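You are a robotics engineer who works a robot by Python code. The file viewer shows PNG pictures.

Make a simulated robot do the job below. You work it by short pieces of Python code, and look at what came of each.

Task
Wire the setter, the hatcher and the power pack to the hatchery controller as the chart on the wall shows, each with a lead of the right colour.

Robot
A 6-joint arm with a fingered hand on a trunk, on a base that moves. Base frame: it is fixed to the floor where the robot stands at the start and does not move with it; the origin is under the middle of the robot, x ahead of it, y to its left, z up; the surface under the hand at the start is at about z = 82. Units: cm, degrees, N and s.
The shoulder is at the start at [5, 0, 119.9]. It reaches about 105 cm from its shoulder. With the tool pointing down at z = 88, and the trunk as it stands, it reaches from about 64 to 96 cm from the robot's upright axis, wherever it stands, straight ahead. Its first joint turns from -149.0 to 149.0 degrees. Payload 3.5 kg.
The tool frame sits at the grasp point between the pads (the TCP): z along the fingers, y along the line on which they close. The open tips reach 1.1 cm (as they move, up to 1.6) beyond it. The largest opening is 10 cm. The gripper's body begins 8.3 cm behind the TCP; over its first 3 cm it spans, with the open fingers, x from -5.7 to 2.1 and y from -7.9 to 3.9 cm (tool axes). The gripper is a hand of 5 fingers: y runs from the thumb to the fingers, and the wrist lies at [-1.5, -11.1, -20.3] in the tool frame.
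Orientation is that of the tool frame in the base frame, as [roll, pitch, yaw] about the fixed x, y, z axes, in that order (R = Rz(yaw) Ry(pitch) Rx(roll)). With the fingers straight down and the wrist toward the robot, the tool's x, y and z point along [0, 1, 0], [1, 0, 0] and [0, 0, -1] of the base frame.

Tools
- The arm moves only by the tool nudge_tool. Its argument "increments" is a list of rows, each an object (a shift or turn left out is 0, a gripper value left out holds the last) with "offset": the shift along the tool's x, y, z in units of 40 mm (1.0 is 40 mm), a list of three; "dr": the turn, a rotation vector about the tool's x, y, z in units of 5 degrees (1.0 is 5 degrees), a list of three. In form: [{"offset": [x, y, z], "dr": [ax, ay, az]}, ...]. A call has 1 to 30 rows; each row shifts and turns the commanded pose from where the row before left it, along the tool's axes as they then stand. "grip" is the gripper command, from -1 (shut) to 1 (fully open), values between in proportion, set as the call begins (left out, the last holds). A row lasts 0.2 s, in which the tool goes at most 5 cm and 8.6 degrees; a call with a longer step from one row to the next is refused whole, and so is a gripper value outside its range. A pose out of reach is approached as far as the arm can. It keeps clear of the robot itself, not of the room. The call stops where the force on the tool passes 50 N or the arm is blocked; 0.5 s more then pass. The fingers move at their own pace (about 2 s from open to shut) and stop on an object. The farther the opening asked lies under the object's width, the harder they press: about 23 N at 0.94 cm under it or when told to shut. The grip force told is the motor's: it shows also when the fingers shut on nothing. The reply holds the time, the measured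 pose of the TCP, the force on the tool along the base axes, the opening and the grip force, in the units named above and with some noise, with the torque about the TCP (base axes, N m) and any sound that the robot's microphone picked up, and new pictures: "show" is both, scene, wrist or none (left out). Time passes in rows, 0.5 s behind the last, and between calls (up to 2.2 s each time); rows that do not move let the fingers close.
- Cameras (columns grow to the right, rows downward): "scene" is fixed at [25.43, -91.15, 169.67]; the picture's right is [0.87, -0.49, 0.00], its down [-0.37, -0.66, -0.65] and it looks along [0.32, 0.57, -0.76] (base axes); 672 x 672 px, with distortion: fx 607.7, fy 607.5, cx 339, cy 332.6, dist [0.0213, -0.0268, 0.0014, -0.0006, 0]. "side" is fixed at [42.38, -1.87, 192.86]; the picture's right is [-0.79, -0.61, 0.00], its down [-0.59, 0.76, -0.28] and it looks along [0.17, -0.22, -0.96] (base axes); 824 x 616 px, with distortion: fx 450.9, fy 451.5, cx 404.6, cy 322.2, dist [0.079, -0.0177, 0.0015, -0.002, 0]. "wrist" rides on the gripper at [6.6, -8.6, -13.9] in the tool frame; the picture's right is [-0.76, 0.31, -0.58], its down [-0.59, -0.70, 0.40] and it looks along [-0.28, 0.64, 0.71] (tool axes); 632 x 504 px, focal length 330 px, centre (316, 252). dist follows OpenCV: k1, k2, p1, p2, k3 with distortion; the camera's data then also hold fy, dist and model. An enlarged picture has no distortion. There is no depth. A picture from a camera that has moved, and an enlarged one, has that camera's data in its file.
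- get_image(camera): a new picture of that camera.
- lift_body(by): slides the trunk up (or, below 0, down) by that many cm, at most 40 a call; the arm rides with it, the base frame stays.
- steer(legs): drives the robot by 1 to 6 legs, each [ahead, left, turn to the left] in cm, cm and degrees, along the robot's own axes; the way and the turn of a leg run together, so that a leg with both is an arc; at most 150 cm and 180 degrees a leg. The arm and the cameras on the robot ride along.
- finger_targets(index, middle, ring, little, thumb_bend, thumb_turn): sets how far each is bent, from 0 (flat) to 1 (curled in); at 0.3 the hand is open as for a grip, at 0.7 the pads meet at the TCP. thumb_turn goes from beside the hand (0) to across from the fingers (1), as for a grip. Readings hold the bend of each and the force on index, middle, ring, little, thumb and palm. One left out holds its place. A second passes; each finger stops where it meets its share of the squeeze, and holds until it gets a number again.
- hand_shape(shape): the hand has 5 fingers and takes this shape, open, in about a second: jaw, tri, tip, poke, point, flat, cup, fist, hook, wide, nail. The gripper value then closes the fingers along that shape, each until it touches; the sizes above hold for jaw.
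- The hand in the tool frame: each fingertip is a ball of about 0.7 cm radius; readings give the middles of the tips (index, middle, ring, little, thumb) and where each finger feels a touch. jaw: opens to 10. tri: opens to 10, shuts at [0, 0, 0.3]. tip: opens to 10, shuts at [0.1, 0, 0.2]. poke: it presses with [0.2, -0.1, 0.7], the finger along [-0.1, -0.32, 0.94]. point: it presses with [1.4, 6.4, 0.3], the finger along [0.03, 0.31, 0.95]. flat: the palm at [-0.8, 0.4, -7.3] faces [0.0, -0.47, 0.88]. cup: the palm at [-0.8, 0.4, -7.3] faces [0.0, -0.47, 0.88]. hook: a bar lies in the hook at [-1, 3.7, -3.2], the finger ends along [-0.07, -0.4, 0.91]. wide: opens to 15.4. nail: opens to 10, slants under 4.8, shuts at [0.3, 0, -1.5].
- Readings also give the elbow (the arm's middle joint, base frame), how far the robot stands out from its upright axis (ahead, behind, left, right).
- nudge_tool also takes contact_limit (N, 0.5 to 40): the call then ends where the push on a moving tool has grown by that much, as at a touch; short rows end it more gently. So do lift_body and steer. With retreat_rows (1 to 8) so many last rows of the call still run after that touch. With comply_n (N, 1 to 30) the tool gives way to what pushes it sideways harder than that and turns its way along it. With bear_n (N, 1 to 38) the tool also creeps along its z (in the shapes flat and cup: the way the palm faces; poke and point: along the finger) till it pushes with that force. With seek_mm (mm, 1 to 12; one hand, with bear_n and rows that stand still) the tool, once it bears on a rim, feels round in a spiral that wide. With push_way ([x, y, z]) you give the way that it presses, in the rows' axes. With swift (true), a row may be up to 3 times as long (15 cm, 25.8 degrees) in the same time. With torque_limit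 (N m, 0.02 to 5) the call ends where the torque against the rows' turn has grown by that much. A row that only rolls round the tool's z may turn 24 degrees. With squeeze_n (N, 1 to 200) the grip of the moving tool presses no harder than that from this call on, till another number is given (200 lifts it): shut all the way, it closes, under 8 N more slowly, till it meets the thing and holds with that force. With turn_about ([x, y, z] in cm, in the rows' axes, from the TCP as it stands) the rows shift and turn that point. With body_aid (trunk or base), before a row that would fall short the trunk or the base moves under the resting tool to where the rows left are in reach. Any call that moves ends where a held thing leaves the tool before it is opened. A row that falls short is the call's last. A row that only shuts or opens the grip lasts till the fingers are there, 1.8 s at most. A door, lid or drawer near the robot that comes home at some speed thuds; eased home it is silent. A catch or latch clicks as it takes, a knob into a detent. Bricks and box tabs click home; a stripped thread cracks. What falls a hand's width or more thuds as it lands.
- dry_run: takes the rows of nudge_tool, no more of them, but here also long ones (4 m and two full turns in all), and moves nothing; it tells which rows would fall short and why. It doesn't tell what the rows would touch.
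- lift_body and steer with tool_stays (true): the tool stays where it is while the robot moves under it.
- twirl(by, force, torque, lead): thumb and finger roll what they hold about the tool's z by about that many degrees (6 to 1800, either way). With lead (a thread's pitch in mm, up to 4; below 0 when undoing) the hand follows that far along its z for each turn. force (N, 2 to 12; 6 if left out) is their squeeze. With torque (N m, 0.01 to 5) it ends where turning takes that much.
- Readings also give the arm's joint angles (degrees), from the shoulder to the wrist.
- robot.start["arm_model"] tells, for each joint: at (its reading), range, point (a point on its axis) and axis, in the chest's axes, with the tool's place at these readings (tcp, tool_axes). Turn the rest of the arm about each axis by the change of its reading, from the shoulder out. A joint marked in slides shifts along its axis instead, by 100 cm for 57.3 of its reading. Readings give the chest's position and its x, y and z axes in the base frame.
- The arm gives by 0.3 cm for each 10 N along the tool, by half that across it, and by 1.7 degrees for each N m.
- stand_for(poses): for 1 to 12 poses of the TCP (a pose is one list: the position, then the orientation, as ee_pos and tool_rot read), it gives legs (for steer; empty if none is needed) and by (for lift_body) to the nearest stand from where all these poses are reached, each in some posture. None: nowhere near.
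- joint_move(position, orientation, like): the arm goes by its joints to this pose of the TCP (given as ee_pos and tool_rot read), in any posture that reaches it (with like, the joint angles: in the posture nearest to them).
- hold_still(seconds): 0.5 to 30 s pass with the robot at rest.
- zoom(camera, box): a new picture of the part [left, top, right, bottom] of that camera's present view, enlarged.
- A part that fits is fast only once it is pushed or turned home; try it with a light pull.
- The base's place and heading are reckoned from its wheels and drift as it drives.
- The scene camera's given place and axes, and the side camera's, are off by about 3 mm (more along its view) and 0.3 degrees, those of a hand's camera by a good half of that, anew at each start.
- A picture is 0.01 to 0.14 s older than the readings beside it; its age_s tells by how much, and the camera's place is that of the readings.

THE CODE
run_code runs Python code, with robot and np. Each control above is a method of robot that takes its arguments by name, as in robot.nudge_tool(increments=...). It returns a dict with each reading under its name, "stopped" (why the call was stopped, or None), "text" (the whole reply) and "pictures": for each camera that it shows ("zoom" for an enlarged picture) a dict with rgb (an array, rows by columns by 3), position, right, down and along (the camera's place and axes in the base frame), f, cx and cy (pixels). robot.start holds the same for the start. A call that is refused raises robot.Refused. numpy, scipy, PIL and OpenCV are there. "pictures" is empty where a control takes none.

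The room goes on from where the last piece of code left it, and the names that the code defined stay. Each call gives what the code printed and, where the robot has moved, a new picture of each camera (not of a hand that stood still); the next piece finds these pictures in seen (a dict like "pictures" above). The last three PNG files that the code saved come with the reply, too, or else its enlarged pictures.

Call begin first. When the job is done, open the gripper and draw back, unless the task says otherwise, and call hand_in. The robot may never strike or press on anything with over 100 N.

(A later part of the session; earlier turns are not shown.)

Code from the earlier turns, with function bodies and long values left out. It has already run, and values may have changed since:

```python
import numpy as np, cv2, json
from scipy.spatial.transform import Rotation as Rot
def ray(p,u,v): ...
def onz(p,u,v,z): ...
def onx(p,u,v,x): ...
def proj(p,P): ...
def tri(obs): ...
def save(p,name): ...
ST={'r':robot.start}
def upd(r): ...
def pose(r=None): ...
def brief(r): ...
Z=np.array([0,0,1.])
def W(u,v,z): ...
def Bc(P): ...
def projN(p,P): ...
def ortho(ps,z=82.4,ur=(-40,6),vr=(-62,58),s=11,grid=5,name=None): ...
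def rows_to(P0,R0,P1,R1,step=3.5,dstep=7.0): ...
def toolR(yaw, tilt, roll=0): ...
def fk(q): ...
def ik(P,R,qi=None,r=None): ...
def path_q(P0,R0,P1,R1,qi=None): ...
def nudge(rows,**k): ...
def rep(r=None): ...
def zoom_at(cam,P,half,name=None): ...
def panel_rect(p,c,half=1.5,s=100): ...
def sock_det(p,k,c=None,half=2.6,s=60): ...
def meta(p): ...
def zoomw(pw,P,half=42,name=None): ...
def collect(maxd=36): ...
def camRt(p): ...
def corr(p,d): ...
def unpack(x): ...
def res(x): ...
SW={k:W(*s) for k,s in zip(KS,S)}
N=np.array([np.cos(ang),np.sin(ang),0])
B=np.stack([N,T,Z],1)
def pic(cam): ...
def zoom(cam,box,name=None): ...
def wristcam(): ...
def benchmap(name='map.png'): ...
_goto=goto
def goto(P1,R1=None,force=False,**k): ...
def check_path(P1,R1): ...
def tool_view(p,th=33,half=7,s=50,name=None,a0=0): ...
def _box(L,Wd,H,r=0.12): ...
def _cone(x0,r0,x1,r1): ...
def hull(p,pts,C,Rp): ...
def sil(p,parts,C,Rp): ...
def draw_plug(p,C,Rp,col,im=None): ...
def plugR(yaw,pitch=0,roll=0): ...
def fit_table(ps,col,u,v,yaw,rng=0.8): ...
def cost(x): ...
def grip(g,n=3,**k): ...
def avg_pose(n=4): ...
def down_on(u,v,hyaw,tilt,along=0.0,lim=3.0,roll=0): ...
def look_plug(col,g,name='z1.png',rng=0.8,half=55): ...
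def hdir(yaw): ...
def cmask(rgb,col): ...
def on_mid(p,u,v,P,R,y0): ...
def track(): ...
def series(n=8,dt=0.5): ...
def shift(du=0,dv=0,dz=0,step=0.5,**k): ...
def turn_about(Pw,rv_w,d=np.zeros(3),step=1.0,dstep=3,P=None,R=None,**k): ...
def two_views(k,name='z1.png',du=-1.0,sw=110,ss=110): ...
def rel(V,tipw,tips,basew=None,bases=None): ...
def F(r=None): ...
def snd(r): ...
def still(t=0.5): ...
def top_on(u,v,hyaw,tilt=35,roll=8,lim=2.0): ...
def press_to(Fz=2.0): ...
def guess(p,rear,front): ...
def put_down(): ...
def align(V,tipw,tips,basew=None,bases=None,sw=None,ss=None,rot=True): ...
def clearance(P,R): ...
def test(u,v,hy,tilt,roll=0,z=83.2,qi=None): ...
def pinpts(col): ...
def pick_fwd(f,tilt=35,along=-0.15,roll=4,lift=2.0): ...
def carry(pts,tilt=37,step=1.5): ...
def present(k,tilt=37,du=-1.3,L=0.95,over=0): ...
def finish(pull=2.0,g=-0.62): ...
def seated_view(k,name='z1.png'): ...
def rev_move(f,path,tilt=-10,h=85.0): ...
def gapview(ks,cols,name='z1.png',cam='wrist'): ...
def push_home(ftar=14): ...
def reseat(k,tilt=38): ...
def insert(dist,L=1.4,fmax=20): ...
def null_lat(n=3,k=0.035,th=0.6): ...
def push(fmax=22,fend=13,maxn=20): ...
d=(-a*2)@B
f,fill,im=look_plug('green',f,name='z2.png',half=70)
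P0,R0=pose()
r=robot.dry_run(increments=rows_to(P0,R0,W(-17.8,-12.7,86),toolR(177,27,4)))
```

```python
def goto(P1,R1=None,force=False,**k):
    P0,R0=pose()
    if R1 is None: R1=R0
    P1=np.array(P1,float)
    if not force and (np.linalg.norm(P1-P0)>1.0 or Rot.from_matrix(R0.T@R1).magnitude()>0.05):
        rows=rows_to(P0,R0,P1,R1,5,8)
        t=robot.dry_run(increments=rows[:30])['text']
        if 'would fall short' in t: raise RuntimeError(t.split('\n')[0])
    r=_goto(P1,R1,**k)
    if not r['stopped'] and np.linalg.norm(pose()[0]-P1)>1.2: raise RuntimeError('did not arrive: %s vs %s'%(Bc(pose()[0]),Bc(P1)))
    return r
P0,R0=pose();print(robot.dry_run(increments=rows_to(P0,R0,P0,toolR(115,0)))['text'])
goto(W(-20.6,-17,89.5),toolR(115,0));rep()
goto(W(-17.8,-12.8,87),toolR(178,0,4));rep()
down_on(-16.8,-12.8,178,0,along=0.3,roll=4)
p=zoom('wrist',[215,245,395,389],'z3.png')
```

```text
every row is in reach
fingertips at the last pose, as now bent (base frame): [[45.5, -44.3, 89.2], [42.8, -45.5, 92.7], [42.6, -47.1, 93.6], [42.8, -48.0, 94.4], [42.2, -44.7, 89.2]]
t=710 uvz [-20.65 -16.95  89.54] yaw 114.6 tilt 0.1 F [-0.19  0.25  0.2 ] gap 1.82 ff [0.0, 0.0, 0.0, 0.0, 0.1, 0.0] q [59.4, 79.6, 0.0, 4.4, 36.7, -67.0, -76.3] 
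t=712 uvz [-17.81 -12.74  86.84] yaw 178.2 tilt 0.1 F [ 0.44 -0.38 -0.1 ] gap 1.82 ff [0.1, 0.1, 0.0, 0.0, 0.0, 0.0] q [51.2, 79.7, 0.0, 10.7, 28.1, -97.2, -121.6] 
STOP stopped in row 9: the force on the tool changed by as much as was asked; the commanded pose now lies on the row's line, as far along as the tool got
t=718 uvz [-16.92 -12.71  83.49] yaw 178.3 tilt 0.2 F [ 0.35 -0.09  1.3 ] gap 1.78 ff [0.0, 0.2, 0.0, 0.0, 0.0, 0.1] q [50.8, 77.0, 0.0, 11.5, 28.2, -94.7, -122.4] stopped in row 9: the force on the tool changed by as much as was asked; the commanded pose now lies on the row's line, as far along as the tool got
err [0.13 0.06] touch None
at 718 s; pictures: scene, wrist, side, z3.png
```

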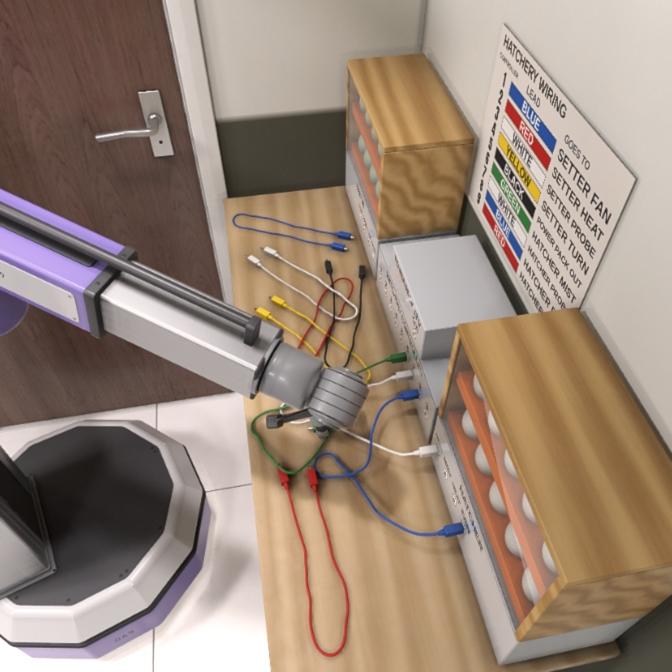

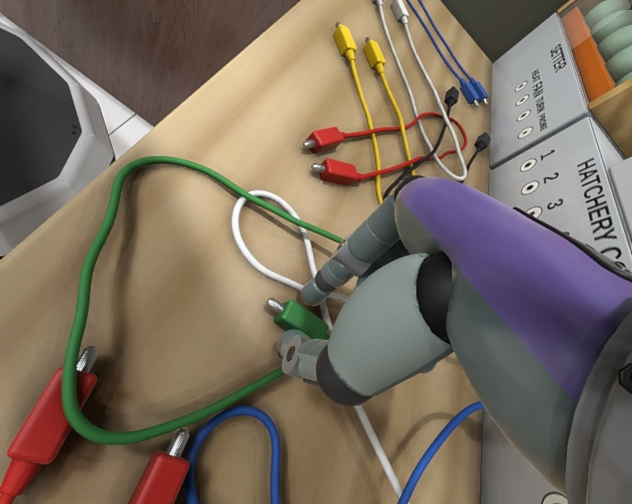

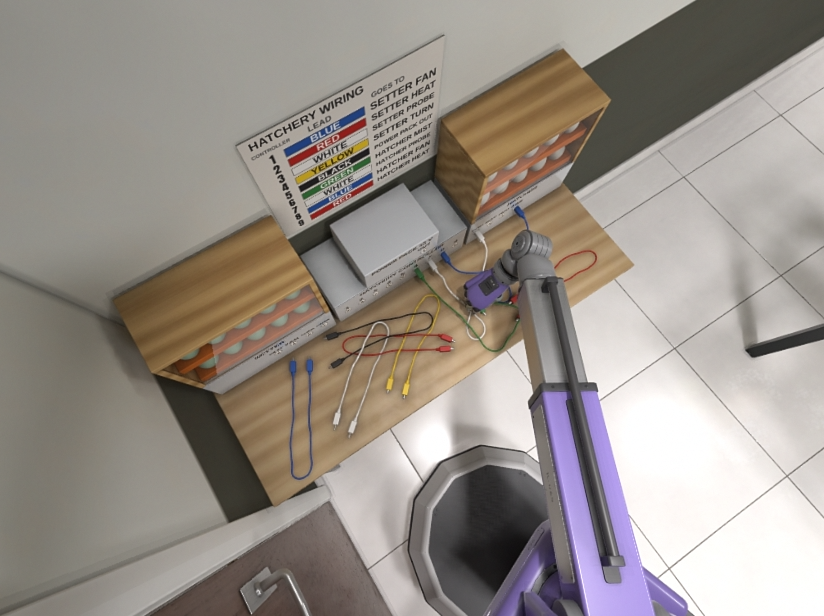

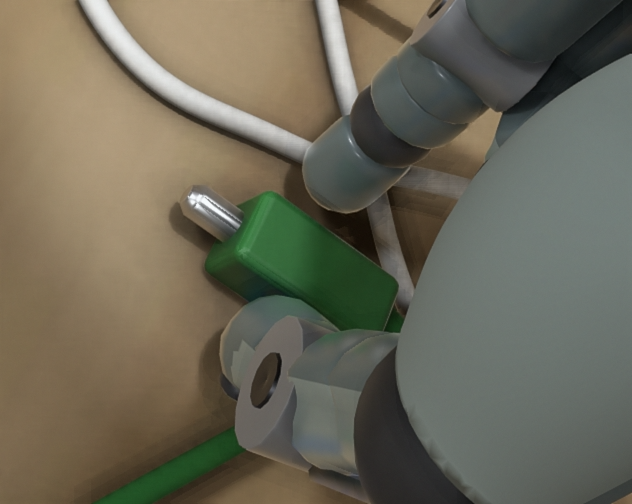

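```python
for i in range(4):
    shift(dz=-0.08,step=0.08);r=still();print(Bc(pose()[0]),F(),r['finger forces'],r.get('touch'))
    if F()[2]>3: break
r=grip(-1,n=5,squeeze_n=12);rep();print(r.get('touch'))
shift(dz=2.5,step=0.5);rep();print(ST['r'].get('touch'))
p=zoom('wrist',[215,245,395,389],'z3.png')
```

```text
[-16.96 -12.68  83.47] [ 0.68 -0.17  1.68] [0.0, 0.0, 0.1, 0.0, 0.0, 0.1] None
[-16.99 -12.64  83.45] [ 0.45 -0.25  4.79] [0.0, 0.0, 0.0, 0.0, 0.0, 0.0] None
t=722 uvz [-16.98 -12.61  83.43] yaw 178.1 tilt 0.2 F [0.52 0.41 4.74] gap 0.96 ff [11.0, 0.0, 0.0, 0.1, 11.1, 0.1] q [50.7, 76.9, 0.0, 11.4, 28.0, -94.4, -122.2] 
[[0.06, 1.12, 0.32], None, None, None, [-0.03, -0.14, 0.28]]
t=723 uvz [-16.96 -12.61  85.75] yaw 178.0 tilt 0.2 F [-0.82 -0.38  0.3 ] gap 0.93 ff [11.5, 0.0, 0.0, 0.0, 11.5, 0.1] q [50.7, 79.0, 0.0, 11.2, 27.9, -96.1, -121.3] 
[[0.13, 1.1, 0.2], None, None, None, [0.02, -0.21, 0.33]]
at 723 s; pictures: scene, wrist, side, z3.png
```

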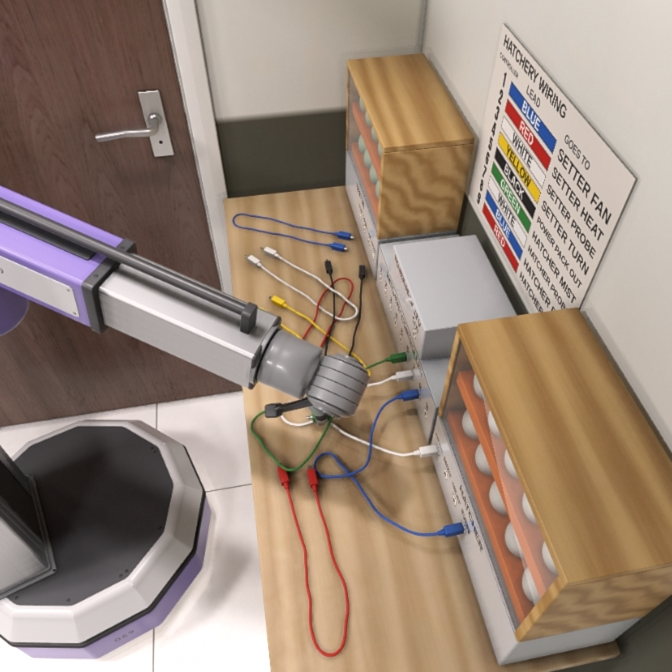

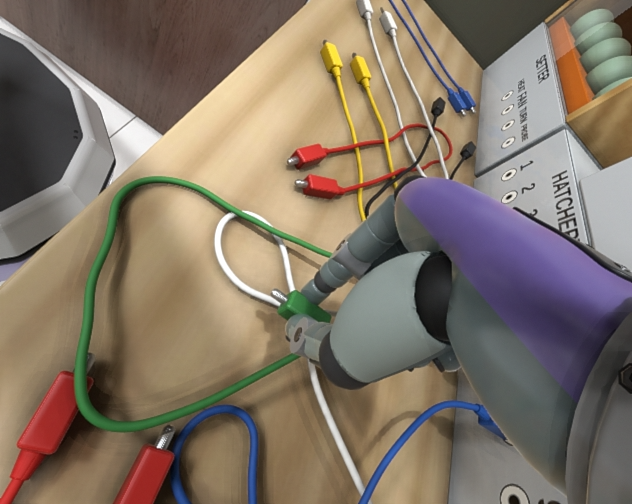

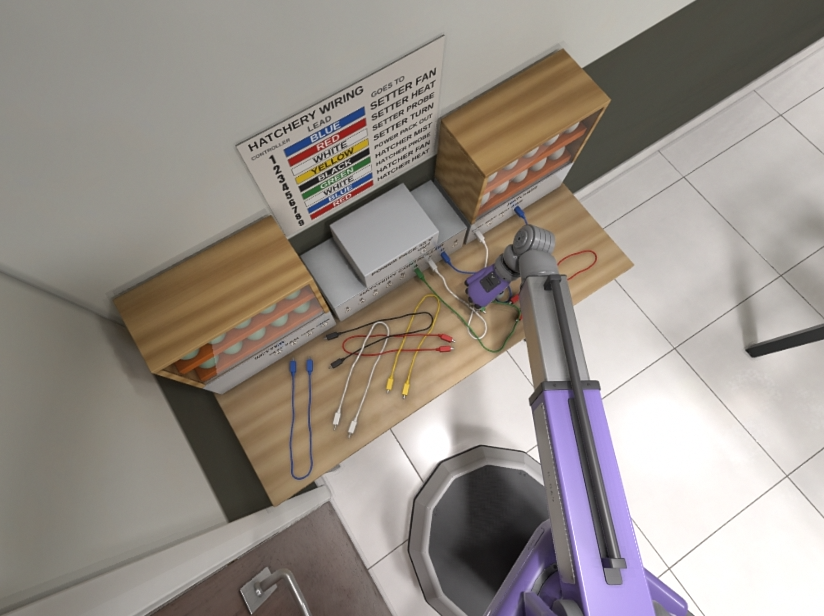

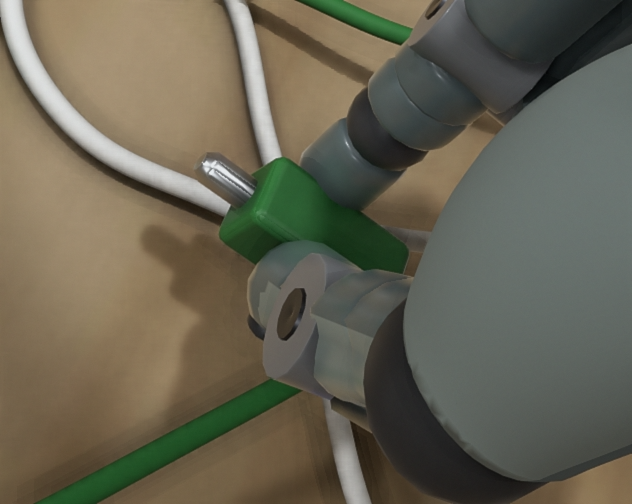

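```python
carry([(-17,-13,86.5,115),(-15,-17,87,50),(-16,-26,87,-5),(-14.5,-32,85.5,-30)],tilt=0)
p=zoom('wrist',[215,245,395,389],'z3.png')
put_down()
goto(W(-19,-31,88.5),toolR(-20,35),fix=1);rep()
f,fill,im=look_plug('green',(-14.5,-32,-40),rng=1.6,name='z2.png',half=70)
```

```text
t=726 uvz [-17.01 -13.06  86.71] yaw 115.2 tilt 0.0 F [-0.79  0.16  0.4 ] gap 0.93 ff [11.5, 0.1, 0.0, 0.0, 11.4, 0.1] q [54.0, 76.8, 0.0, 5.1, 36.8, -61.7, -74.0] 
t=730 uvz [-15.05 -17.    86.93] yaw 50.1 tilt -0.1 F [ 0.22 -0.03 -0.1 ] gap 0.93 ff [11.3, 0.0, 0.0, 0.0, 11.4, 0.1] q [45.3, 76.5, 0.0, 3.7, -12.6, -40.8, 20.3] 
t=734 uvz [-15.97 -25.95  86.92] yaw -5.2 tilt 0.0 F [-0.86  1.29  0.  ] gap 0.93 ff [11.3, 0.0, 0.0, 0.1, 11.3, 0.0] q [45.2, 78.5, 0.0, 8.7, -37.0, -68.3, 79.6] 
t=737 uvz [-14.39 -32.09  85.37] yaw -29.8 tilt -0.3 F [-0.38  0.19  0.  ] gap 0.93 ff [11.3, 0.0, 0.0, 0.0, 11.4, 0.1] q [47.9, 78.8, 0.0, 13.8, -37.6, -81.7, 97.2] 
STOP stopped in row 7: the force on the tool changed by as much as was asked; the commanded pose now lies on the row's line, as far along as the tool got
t=740 uvz [-14.39 -32.    83.4 ] yaw -29.7 tilt -0.3 F [0.28 0.1  0.2 ] gap 0.93 ff [11.5, 0.0, 0.0, 0.0, 11.5, 0.0] q [47.9, 77.1, 0.0, 14.0, -37.8, -80.4, 98.2] stopped in row 7: the force on the tool changed by as much as was asked; the commanded pose now lies on the row's line, as far along as the tool got
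t=748 uvz [-19.07 -31.13  88.29] yaw -20.1 tilt 34.6 F [0.66 0.22 0.6 ] gap 2.09 ff [0.0, 0.0, 0.0, 0.1, 0.0, 0.0] q [51.8, 73.7, 0.0, 4.3, -45.6, -42.3, 115.0] 
plug green [-14.78 -32.31 -31.59] fill 0.93
at 747 s; pictures: scene, wrist, side, z3.png, z2.png
```

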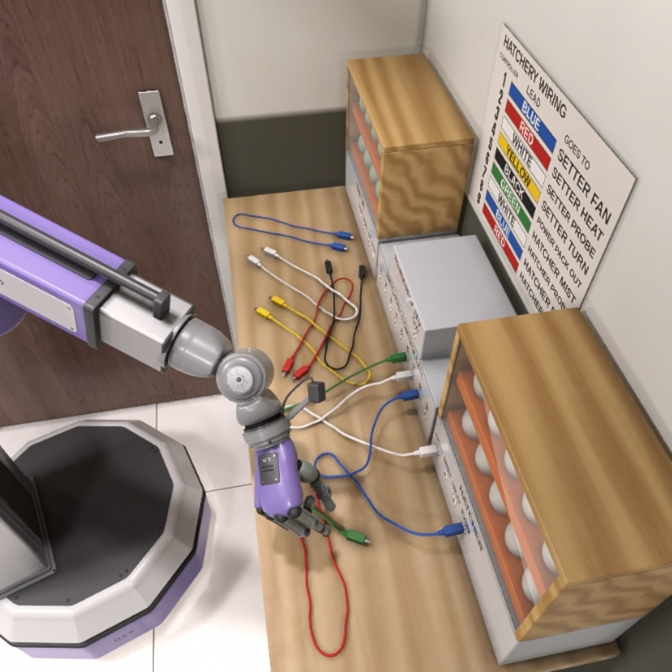

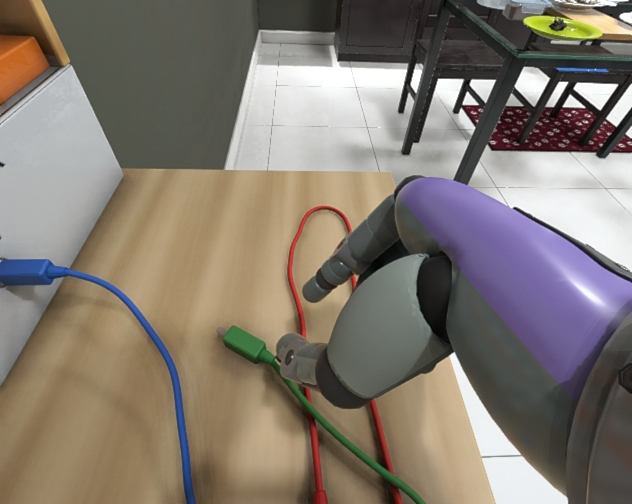

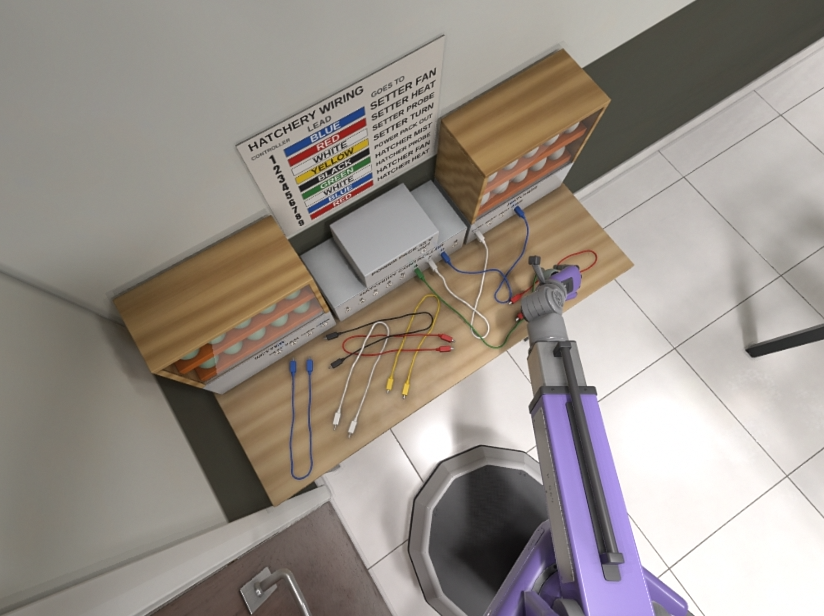

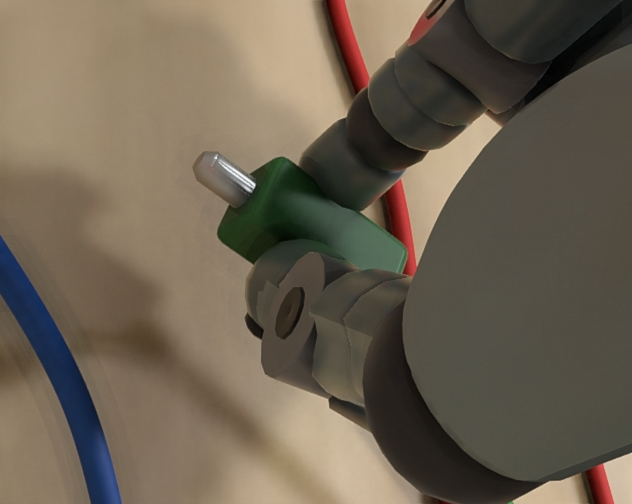

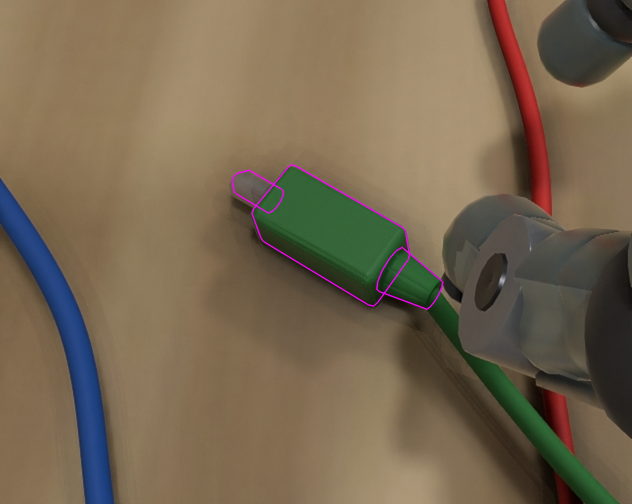

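```python
HOLD={}
def pick_fwd(f,tilt=39,along=-0.4,roll=3,lift=2.0,L=0.95):
    hy=f[2];R=toolR(hy,tilt,roll);c=clearance(W(f[0],f[1],83.2),R);print('clear',c);assert c[1]>0.3
    goto(W(f[0],f[1],87),R)
    down_on(f[0],f[1],hy,tilt,along=along,roll=roll)
    for i in range(3):
        r=still()
        if F()[2]>1.2: break
        shift(dz=-0.07,step=0.07)
    zt=Bc(avg_pose(2)[0])[2];print('z %.2f'%zt,F())
    r=grip(-1,n=7,squeeze_n=200);rep();print(r['fingertips'][0],r['fingertips'][4],r.get('touch'))
    assert min(r['finger forces'][0],r['finger forces'][4])>3
    t=np.radians(tilt);ym=(r['fingertips'][0][1]+r['fingertips'][4][1])/2
    HOLD['tip']=np.array([0.05,ym,0.3])+(1.35-along+L)*np.array([np.cos(t),0,np.sin(t)])-(zt-0.2-82.6)*np.array([np.sin(t),0,-np.cos(t)]);HOLD['tilt']=tilt
    shift(dz=lift,step=0.6)
def present(k,du=-1.2,over=0,roll=0,dt=1):
    R=toolR(0,HOLD['tilt']+dt,roll);P=SW[k]+N*du-R@HOLD['tip']
    r=goto(P-N*1.5+Z*over,R,step=1.5,dstep=5,contact_limit=6);assert not r['stopped']
    goto(P,R,step=0.7,fix=1);still(2.0);rep()
    return two_views(k,du=-1.3)
def insert(dist,fmax=19):
    u0=Bc(avg_pose(2)[0])[0]
    r=shift(du=dist+0.42,step=0.1,contact_limit=5.5);still();went=Bc(avg_pose(2)[0])[0]-u0
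    print('entry: in by %.2f'%(went-dist),F(),r['stopped'] and 'stopped')
    if went-dist<0.12: return False
    null_lat(2)
    return push(fmax=fmax)
pick_fwd(f)
carry([(-12,-29,89,-10),(-8,-27,89,0)],tilt=40)
V=present('h_mist')
```

```text
clear ('cam', 11.6)
STOP stopped in row 11: the force on the tool changed by as much as was asked; the commanded pose now lies on the row's line, as far along as the tool got
t=755 uvz [-15.34 -32.14  83.27] yaw -31.6 tilt 38.8 F [-0.29  0.54  1.2 ] gap 2.1 ff [0.6, 0.0, 0.0, 0.1, 0.0, 0.0] q [48.6, 69.8, 0.0, 7.8, -52.9, -47.1, 135.7] stopped in row 11: the force on the tool changed by as much as was asked; the commanded pose now lies on the row's line, as far along as the tool got
err [-0.02 -0.15] touch [[-0.43, 2.24, 0.95], None, None, None, None]
z 83.12 [-0.29 -0.51  1.78]
t=758 uvz [-15.28 -32.13  83.08] yaw -31.4 tilt 38.9 F [0.06 0.13 1.29] gap 0.89 ff [10.0, 0.0, 0.1, 0.1, 9.9, 0.0] q [48.5, 69.7, 0.0, 7.8, -52.9, -47.1, 135.8] 
[0.1, 1.35, 0.33] [0.15, -0.89, 0.2] [[0.16, 0.96, 0.21], None, None, None, [-0.02, -0.43, 0.24]]
t=763 uvz [-12.04 -29.18  89.05] yaw -9.9 tilt 40.0 F [ 0.   -0.32 -0.5 ] gap 0.75 ff [9.1, 0.0, 0.0, 0.0, 9.2, 0.0] q [49.6, 73.8, 0.0, 5.7, -43.8, -33.0, 111.6] 
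t=765 uvz [ -7.94 -26.93  88.96] yaw -0.4 tilt 39.9 F [ 0.38  0.44 -1.4 ] gap 0.75 ff [9.1, 0.1, 0.0, 0.0, 9.1, 0.1] q [48.5, 74.1, 0.0, 6.7, -35.3, -28.1, 98.9] 
t=770 uvz [ -4.02 -26.79  86.96] yaw 0.0 tilt 39.9 F [-0.04  0.2  -0.19] gap 0.72 ff [9.3, 0.0, 0.1, 0.0, 9.2, 0.0] q [46.6, 73.3, 0.0, 8.8, -37.8, -28.3, 102.2] 
socket px [132.36 215.98] [870.56 230.23] 0.8 0.81 tri [ 0.03 -0.02  0.03]
at 770 s; pictures: scene, wrist, side, z1.png
```

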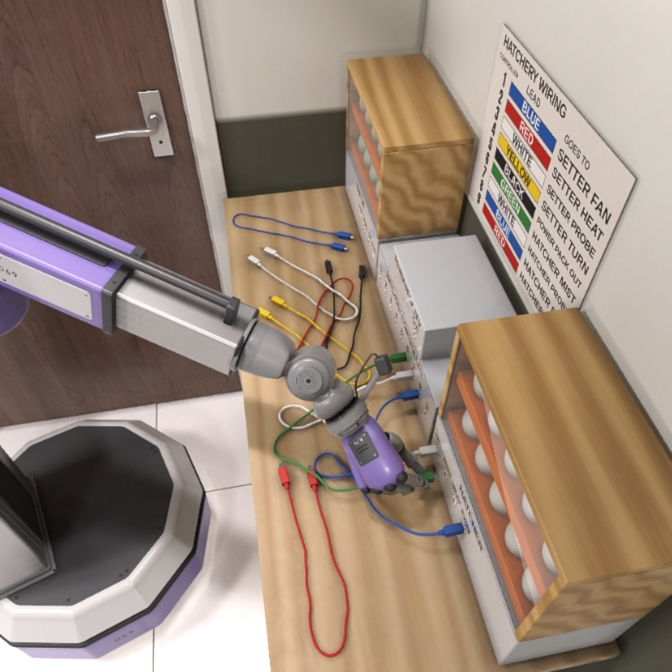

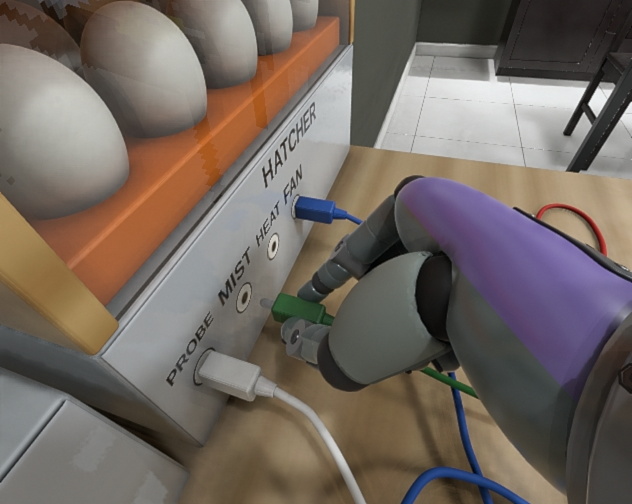

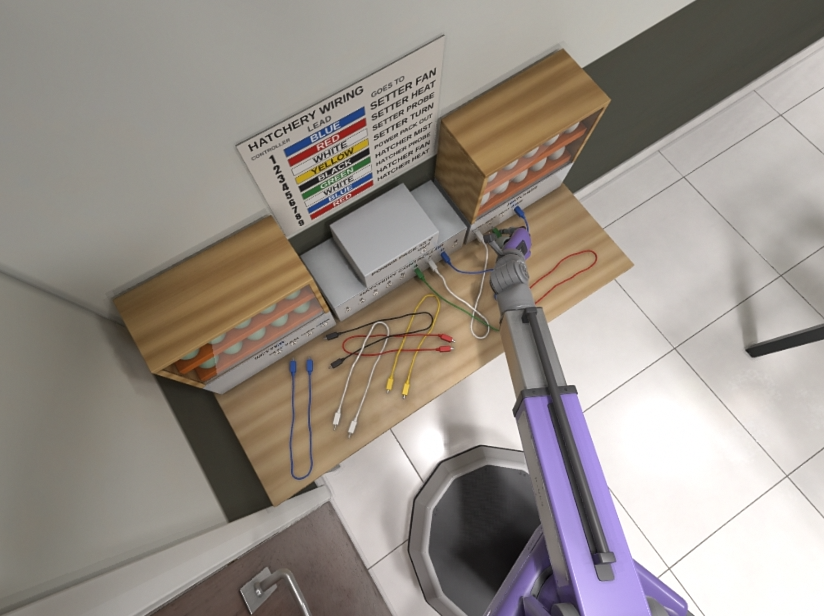

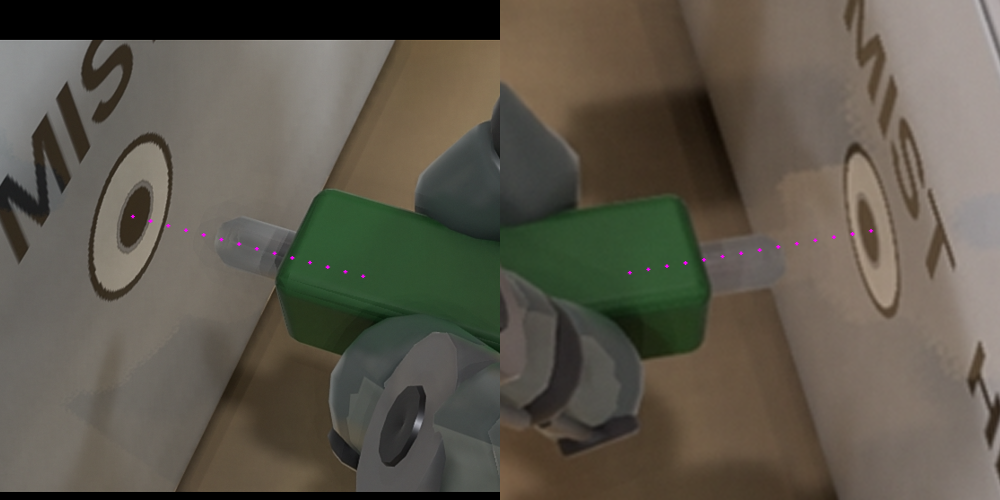

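```python
dist=align(V,(215,237),(787,259),(292,256),(704,270),(136,217),(868,232),rot=False)
ok=insert(dist)
seated_view('h_mist')
if ok:
    finish();goto(W(-14,-27,93),toolR(45,35));goto(W(-22,-28,89),toolR(90,33),fix=1);rep()
    p=zoomw(wristcam(),W(-21.5,-21,82.6),90,'z2.png')
```

```text
tip-socket [-0.87 -0.08 -0.13] e [0.04, 0.04] len 0.90 yaw -1.0 pitch -2.7 e [0.04, 0.04]
entry: in by 0.40 [-2.1   1.28  0.12] None
[ -2.76 -26.48  87.22] [-3.34 -0.11  0.01] thumb 0.08 21.5 []
[ -2.57 -26.45  87.09] [-4.87  0.8   0.12] thumb 0.04 21.4 []
[ -2.67 -26.52  87.19] [-7.46 -0.25  0.64] thumb 0.04 22.5 []
[ -2.36 -26.58  87.3 ] [-9.15 -0.06  0.6 ] thumb -0.18 22.5 []
[ -2.28 -26.72  87.38] [-10.58  -0.44   0.41] thumb -0.18 22.5 []
[ -2.21 -26.5   87.25] [-11.    -0.99  -0.06] thumb -0.03 22.3 []
[ -2.09 -26.57  87.37] [-11.03  -0.35   0.17] thumb -0.03 22.1 ['heard: snap']
[ -2.05 -26.56  87.38] [-13.33  -1.67  -0.32] thumb -0.03 22.9 []
socket px [164.28 225.92] [843.32 233.95] 0.15 0.29 tri [-0.01 -0.02  0.02]
pull [(-1.93, -6.9), (-2.17, -0.8), (-2.2, 1.5), (-2.19, 2.1)]
rest F [ 0.29 -2.78 -3.14]
[] [0.0, 0.0, 0.0, 0.1, 0.0, 0.0] 1.94
[0.0, 0.0, 0.1, 0.1, 0.0, 0.1] []
t=800 uvz [ -5.07 -26.57  91.94] yaw 0.2 tilt 39.9 F [ 0.   -0.09 -0.13] gap 2.23 ff [0.0, 0.0, 0.0, 0.0, 0.0, 0.1] q [46.9, 77.4, 0.0, 7.5, -33.3, -31.5, 96.9] 
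t=805 uvz [-21.82 -28.02  88.87] yaw 89.8 tilt 32.7 F [-0.1   0.28 -0.3 ] gap 2.23 ff [0.0, 0.0, 0.0, 0.1, 0.0, 0.0] q [72.4, 77.4, 0.0, 11.1, 48.6, -81.1, -52.1]
at 805 s; pictures: scene, wrist, side, z1.png, z2.png
```

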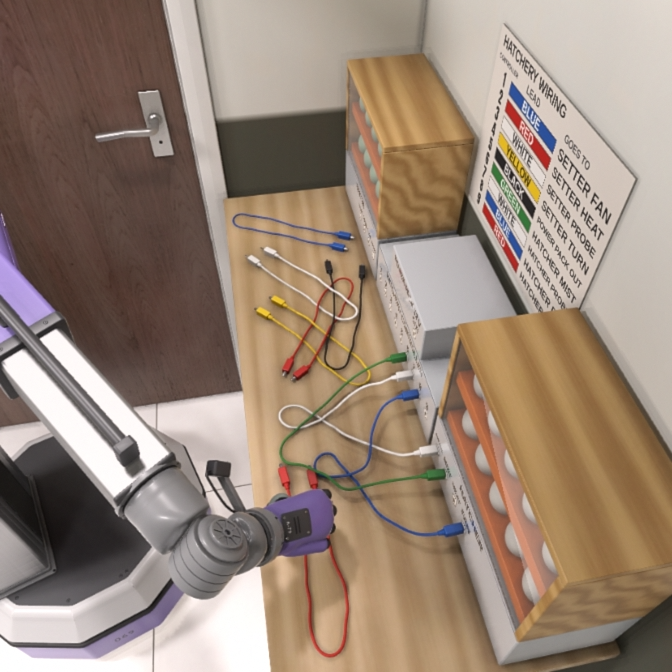

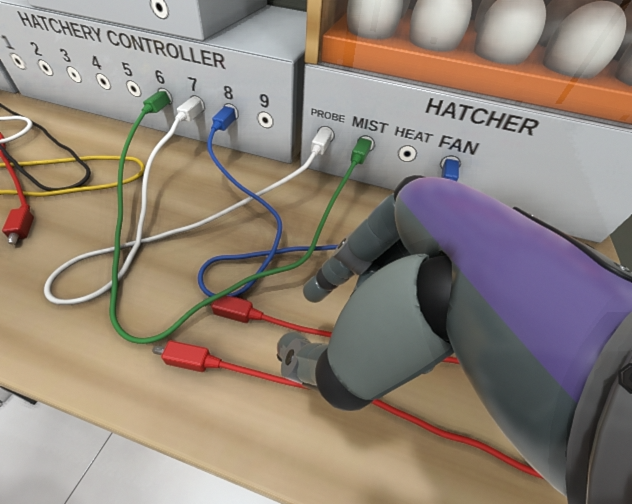

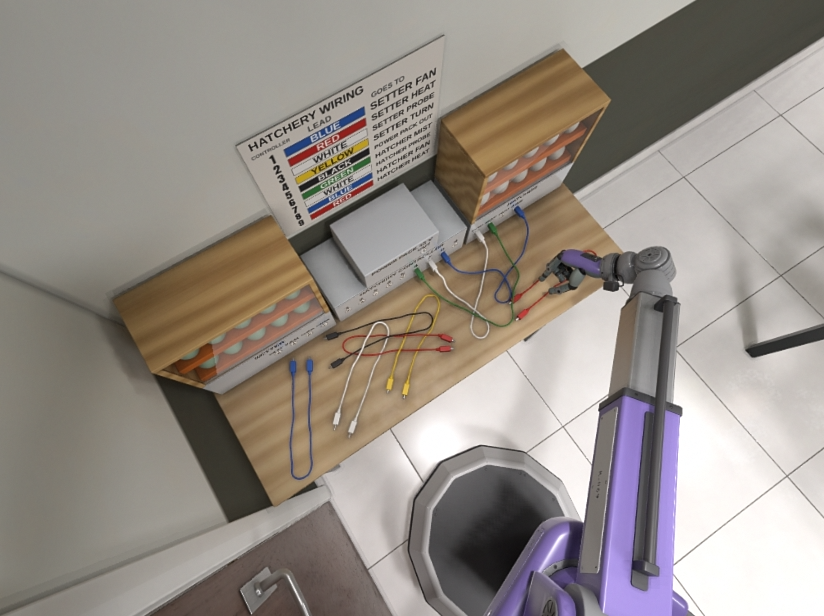

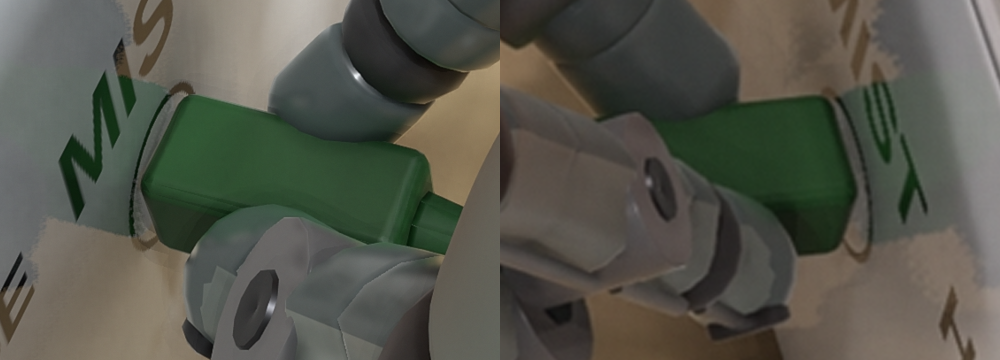

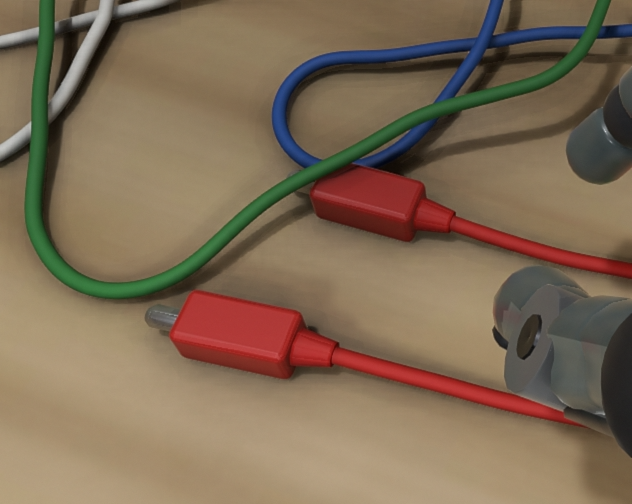

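```python
g=guess(p,(420,210),(320,190));print(np.array(g))
f,fill,im=look_plug('red',g,name='z2.png',half=60);assert fill>0.85
pick_fwd(f,along=-0.45,roll=0,lift=0.3)
p=zoom('wrist',[205,235,395,389],'z3.png')
d=(-hdir(f[2])*3.5)@B;shift(du=d[0],dv=d[1],step=0.5);shift(dz=3,step=0.8);rep()
```

```text
[-19.86 -21.73  97.7 ]
plug red [-19.8  -21.69  93.39] fill 0.94
clear ('midPIP', 15.8)
STOP stopped in row 8: the force on the tool changed by as much as was asked; the commanded pose now lies on the row's line, as far along as the tool got
t=812 uvz [-19.68 -22.33  83.23] yaw 93.2 tilt 38.7 F [ 1.17 -0.66  1.8 ] gap 2.21 ff [0.0, 0.1, 0.0, 0.0, 0.1, 0.1] q [68.6, 71.5, 0.0, 11.7, 52.4, -80.7, -53.4] stopped in row 8: the force on the tool changed by as much as was asked; the commanded pose now lies on the row's line, as far along as the tool got
err [0.08 0.04] touch None
z 83.24 [-0.22  0.4   1.35]
t=818 uvz [-19.7  -22.34  83.21] yaw 93.1 tilt 38.6 F [0.09 0.06 0.43] gap 1.97 ff [0.0, 0.1, 0.0, 0.1, 0.0, 0.1] q [68.6, 71.5, 0.0, 11.7, 52.4, -80.7, -53.4] 
[0.09, 1.49, 0.28] [-0.04, -1.93, 0.22] None
Traceback (most recent call last):
  File "code69", line 4, in <module>
    pick_fwd(f,along=-0.45,roll=0,lift=0.3)
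    ~~~~~~~~^^^^^^^^^^^^^^^^^^^^^^^^^^^^^^^
  File "code67", line 13, in pick_fwd
    assert min(r['finger forces'][0],r['finger forces'][4])>3
           ^^^^^^^^^^^^^^^^^^^^^^^^^^^^^^^^^^^^^^^^^^^^^^^^^^
AssertionError
at 818 s; pictures: scene, wrist, side, z2.png
```

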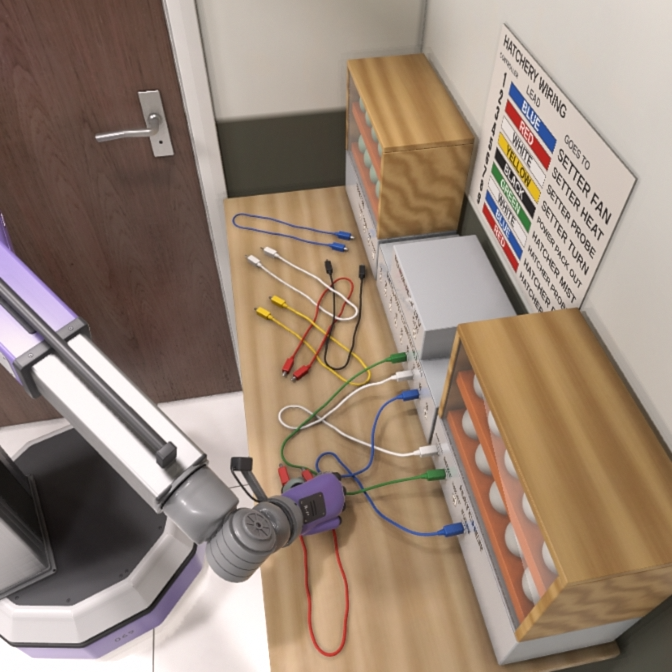

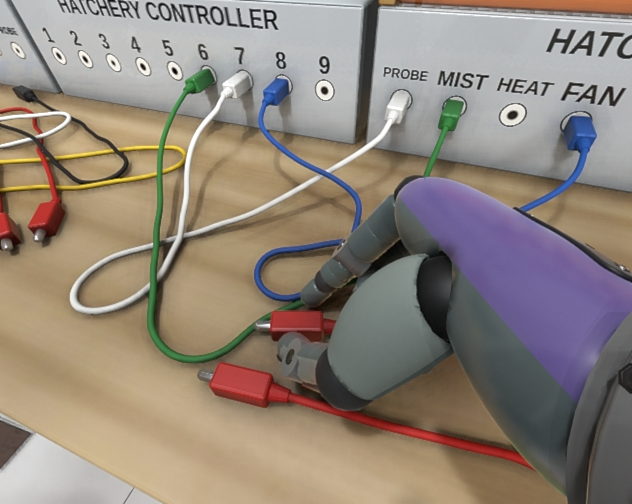

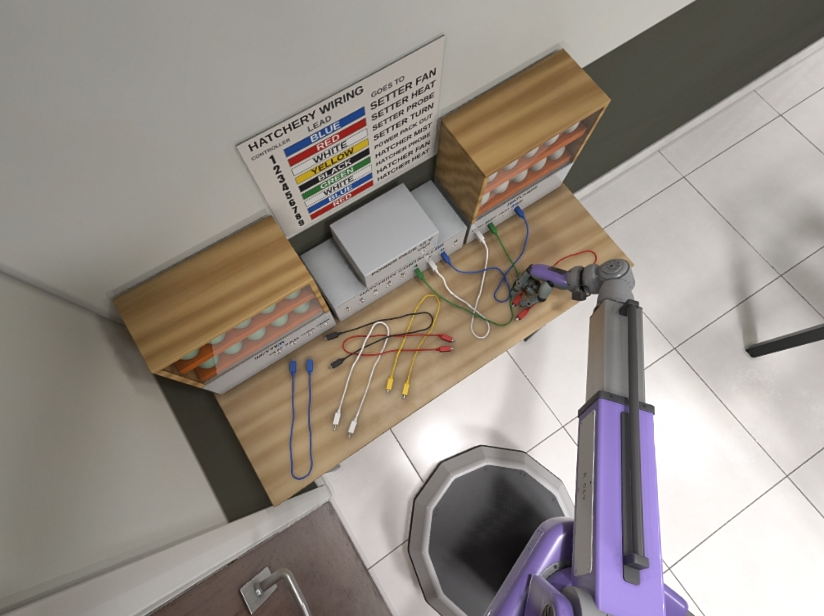

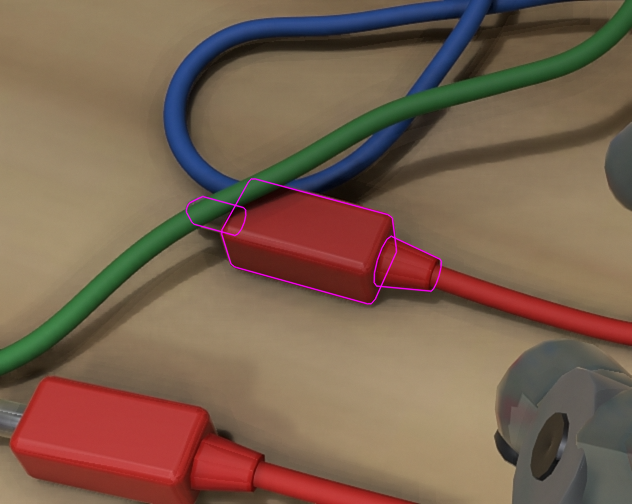

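```python
print(ST['r']['text'])
p=zoom('wrist',[230,255,380,375],'z3.png')
p2=zoom_at('side',W(-19.7,-22,82.6),51,'z2.png')
```

```text
time_s: 818.3
ee_pos: [43.17, -50.03, 83.21]
tool_rot: [179.9, -38.6, 74.5]
contact_force: [-0.8, 0.8, 0.7]
mean force: [0.11, 0.03, 0.43]
moment: [0.02, 0.01, -0.03]
finger_gap: 1.97
gripper_force: 0.0
shape: tip
bend: [0.63, 0.91, 0.93, 0.95, 0.61, 1.0]
finger forces: [0.0, 0.1, 0.0, 0.1, 0.0, 0.1]
fingertips: [[0.09, 1.49, 0.28], [-0.96, -1.21, -3.22], [-2.43, -1.69, -4.11], [-3.34, -1.53, -4.81], [-0.04, -1.93, 0.22]]
joint angles: [68.6, 71.5, 0.0, 11.7, 52.4, -80.7, -53.4]
elbow: [25.21, -51.63, 101.3]
joints allow a turn about the tool's z of: [150.0, -10.0]
trunk travel left (down, up): [-69.4, 1.6]
robot x, y, heading: [0.05, 0.22, -0.1]
stands out: [46.6, 31.0, 31.0, 65.1]
chest position: [-0.01, -0.04, 119.92]
chest axes: [[1.0, 0.0, 0.0], [0.0, 1.0, 0.0007], [0.0, -0.0007, 1.0]]
at 821 s; pictures: z3.png, z2.png
```

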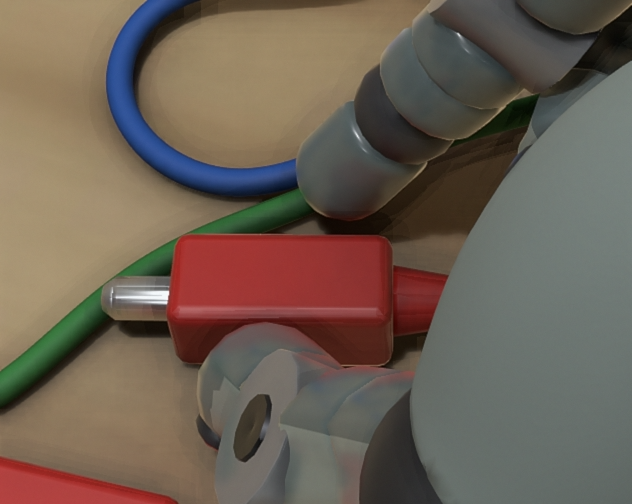

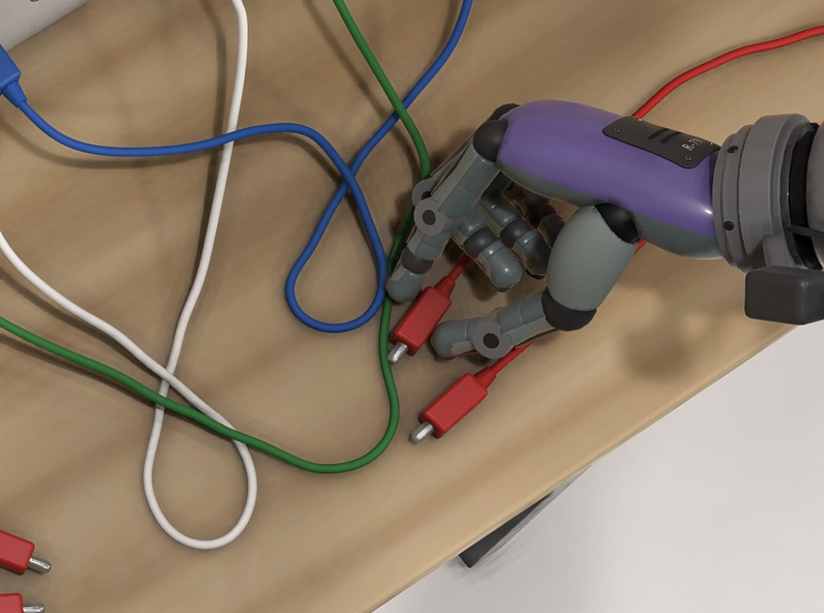

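```python
grip(-0.56);shift(dz=2,step=0.5);goto(W(-19,-26,88),toolR(100,33),fix=1);r=grip(-0.3);r=grip(-0.58);print(r['fingertips'][0],r['fingertips'][4])
f,fill,im=look_plug('red',(-20,-21.7,108),name='z2.png',half=70)
```

```text
[0.17, 1.72, 0.42] [0.03, -1.92, 0.29]
plug red [-20.15 -21.6  110.23] fill 0.99
at 834 s; pictures: scene, wrist, side, z2.png
```

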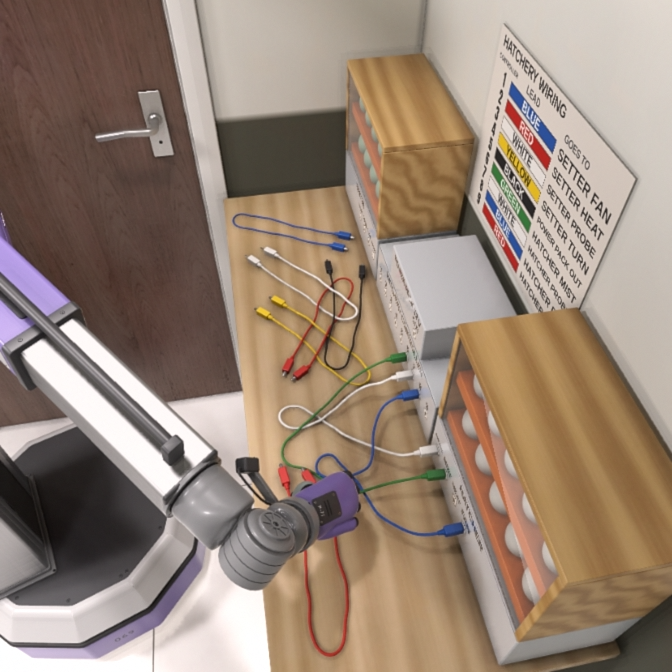

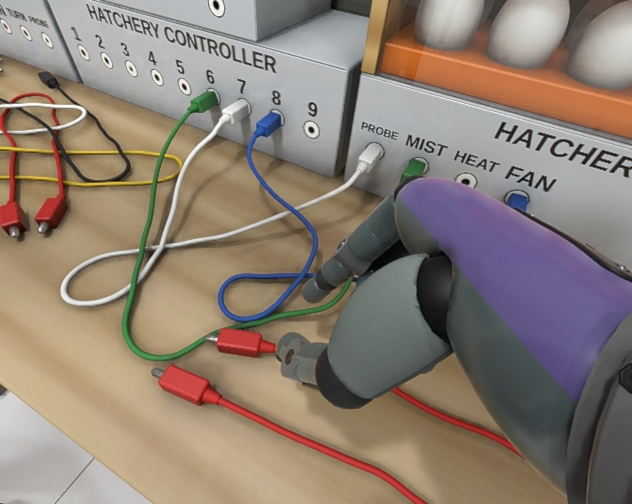

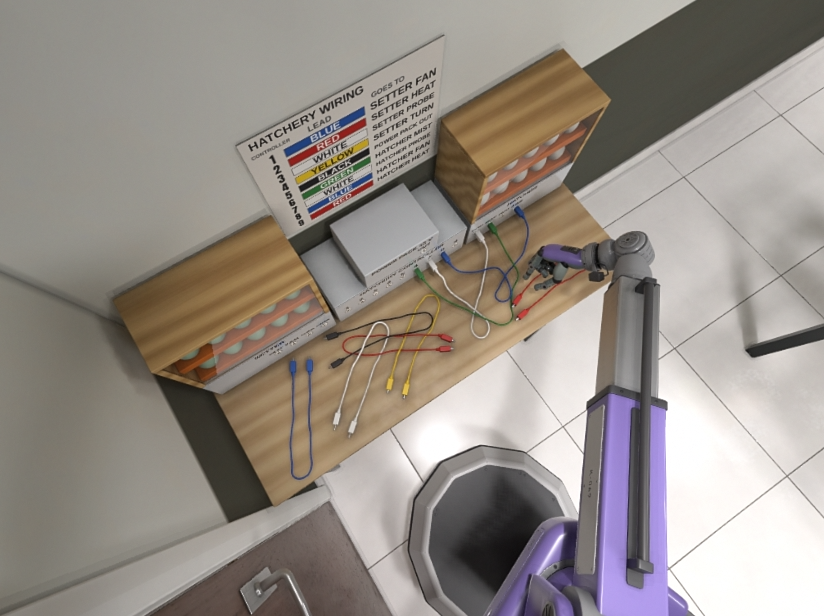

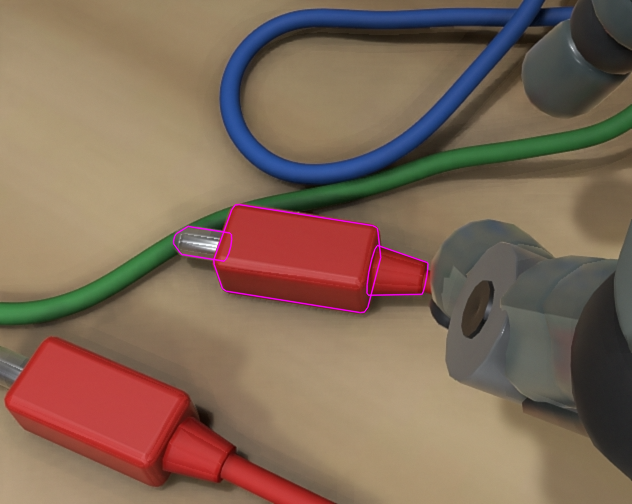

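```python
g=guess(wristcam(),(205,394),(165,375));print(np.array(g))
f,fill,im=look_plug('red',g,name='z2.png',half=60);assert fill>0.85
pick_fwd(f,along=-0.4,roll=3,lift=3)
carry([(-17,-24,88.5,60),(-11,-30,89.5,10),(-8,-31,89.5,0)],tilt=40)
V=present('h_heat')
```

```text
[-24.03 -20.32  96.05]
plug red [-23.91 -20.44  97.34] fill 1.00
clear ('idxMCP', 19.7)
STOP stopped in row 10: the force on the tool changed by as much as was asked; the commanded pose now lies on the row's line, as far along as the tool got
t=840 uvz [-23.74 -21.08  83.28] yaw 97.4 tilt 39.0 F [ 0.19 -0.25  0.3 ] gap 2.08 ff [0.6, 0.0, 0.0, 0.0, 0.1, 0.0] q [69.8, 71.2, 0.0, 10.6, 48.9, -85.1, -54.8] stopped in row 10: the force on the tool changed by as much as was asked; the commanded pose now lies on the row's line, as far along as the tool got
err [ 0.07 -0.01] touch [[-0.4, 2.23, 0.74], None, None, None, None]
z 83.27 [-0.11 -0.7   2.26]
t=845 uvz [-23.89 -21.07  83.22] yaw 97.4 tilt 39.0 F [-0.2  -0.1   1.55] gap 0.72 ff [10.7, 0.1, 0.1, 0.1, 11.9, 0.0] q [69.8, 71.2, 0.0, 10.6, 48.9, -85.1, -54.8] 
[0.14, 1.14, 0.25] [0.13, -1.04, 0.28] [[0.06, 0.81, 0.28], None, None, None, [0.08, -0.66, 0.39]]
t=850 uvz [-17.   -23.92  88.53] yaw 60.0 tilt 40.2 F [ 0.57 -1.07  0.  ] gap 0.77 ff [10.0, 0.0, 0.0, 0.0, 10.0, 0.1] q [67.5, 73.8, 0.0, 7.0, 55.2, -56.1, -30.1] 
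t=854 uvz [-10.77 -30.21  89.38] yaw 9.8 tilt 39.7 F [ 0.41 -0.28  0.7 ] gap 1.13 ff [8.6, 0.0, 0.1, 0.1, 8.7, 0.0] q [56.0, 74.4, 0.0, 6.3, -5.4, -22.3, 60.6] 
t=856 uvz [ -8.14 -30.94  89.45] yaw 0.1 tilt 40.0 F [ 0.06  0.76 -0.6 ] gap 1.13 ff [8.7, 0.1, 0.0, 0.0, 8.7, 0.1] q [52.1, 75.0, 0.0, 7.6, -29.7, -26.6, 91.1] 
t=862 uvz [ -4.26 -30.9   87.39] yaw 0.1 tilt 39.9 F [ 0.06  0.07 -0.16] gap 0.64 ff [9.7, 0.0, 0.0, 0.0, 9.7, 0.0] q [50.1, 74.0, 0.0, 9.8, -33.3, -26.8, 95.7] 
socket px [137.31 217.02] [870.56 228.78] 0.86 0.83 tri [ 0.   -0.02  0.04]
at 862 s; pictures: scene, wrist, side, z2.png, z1.png
```

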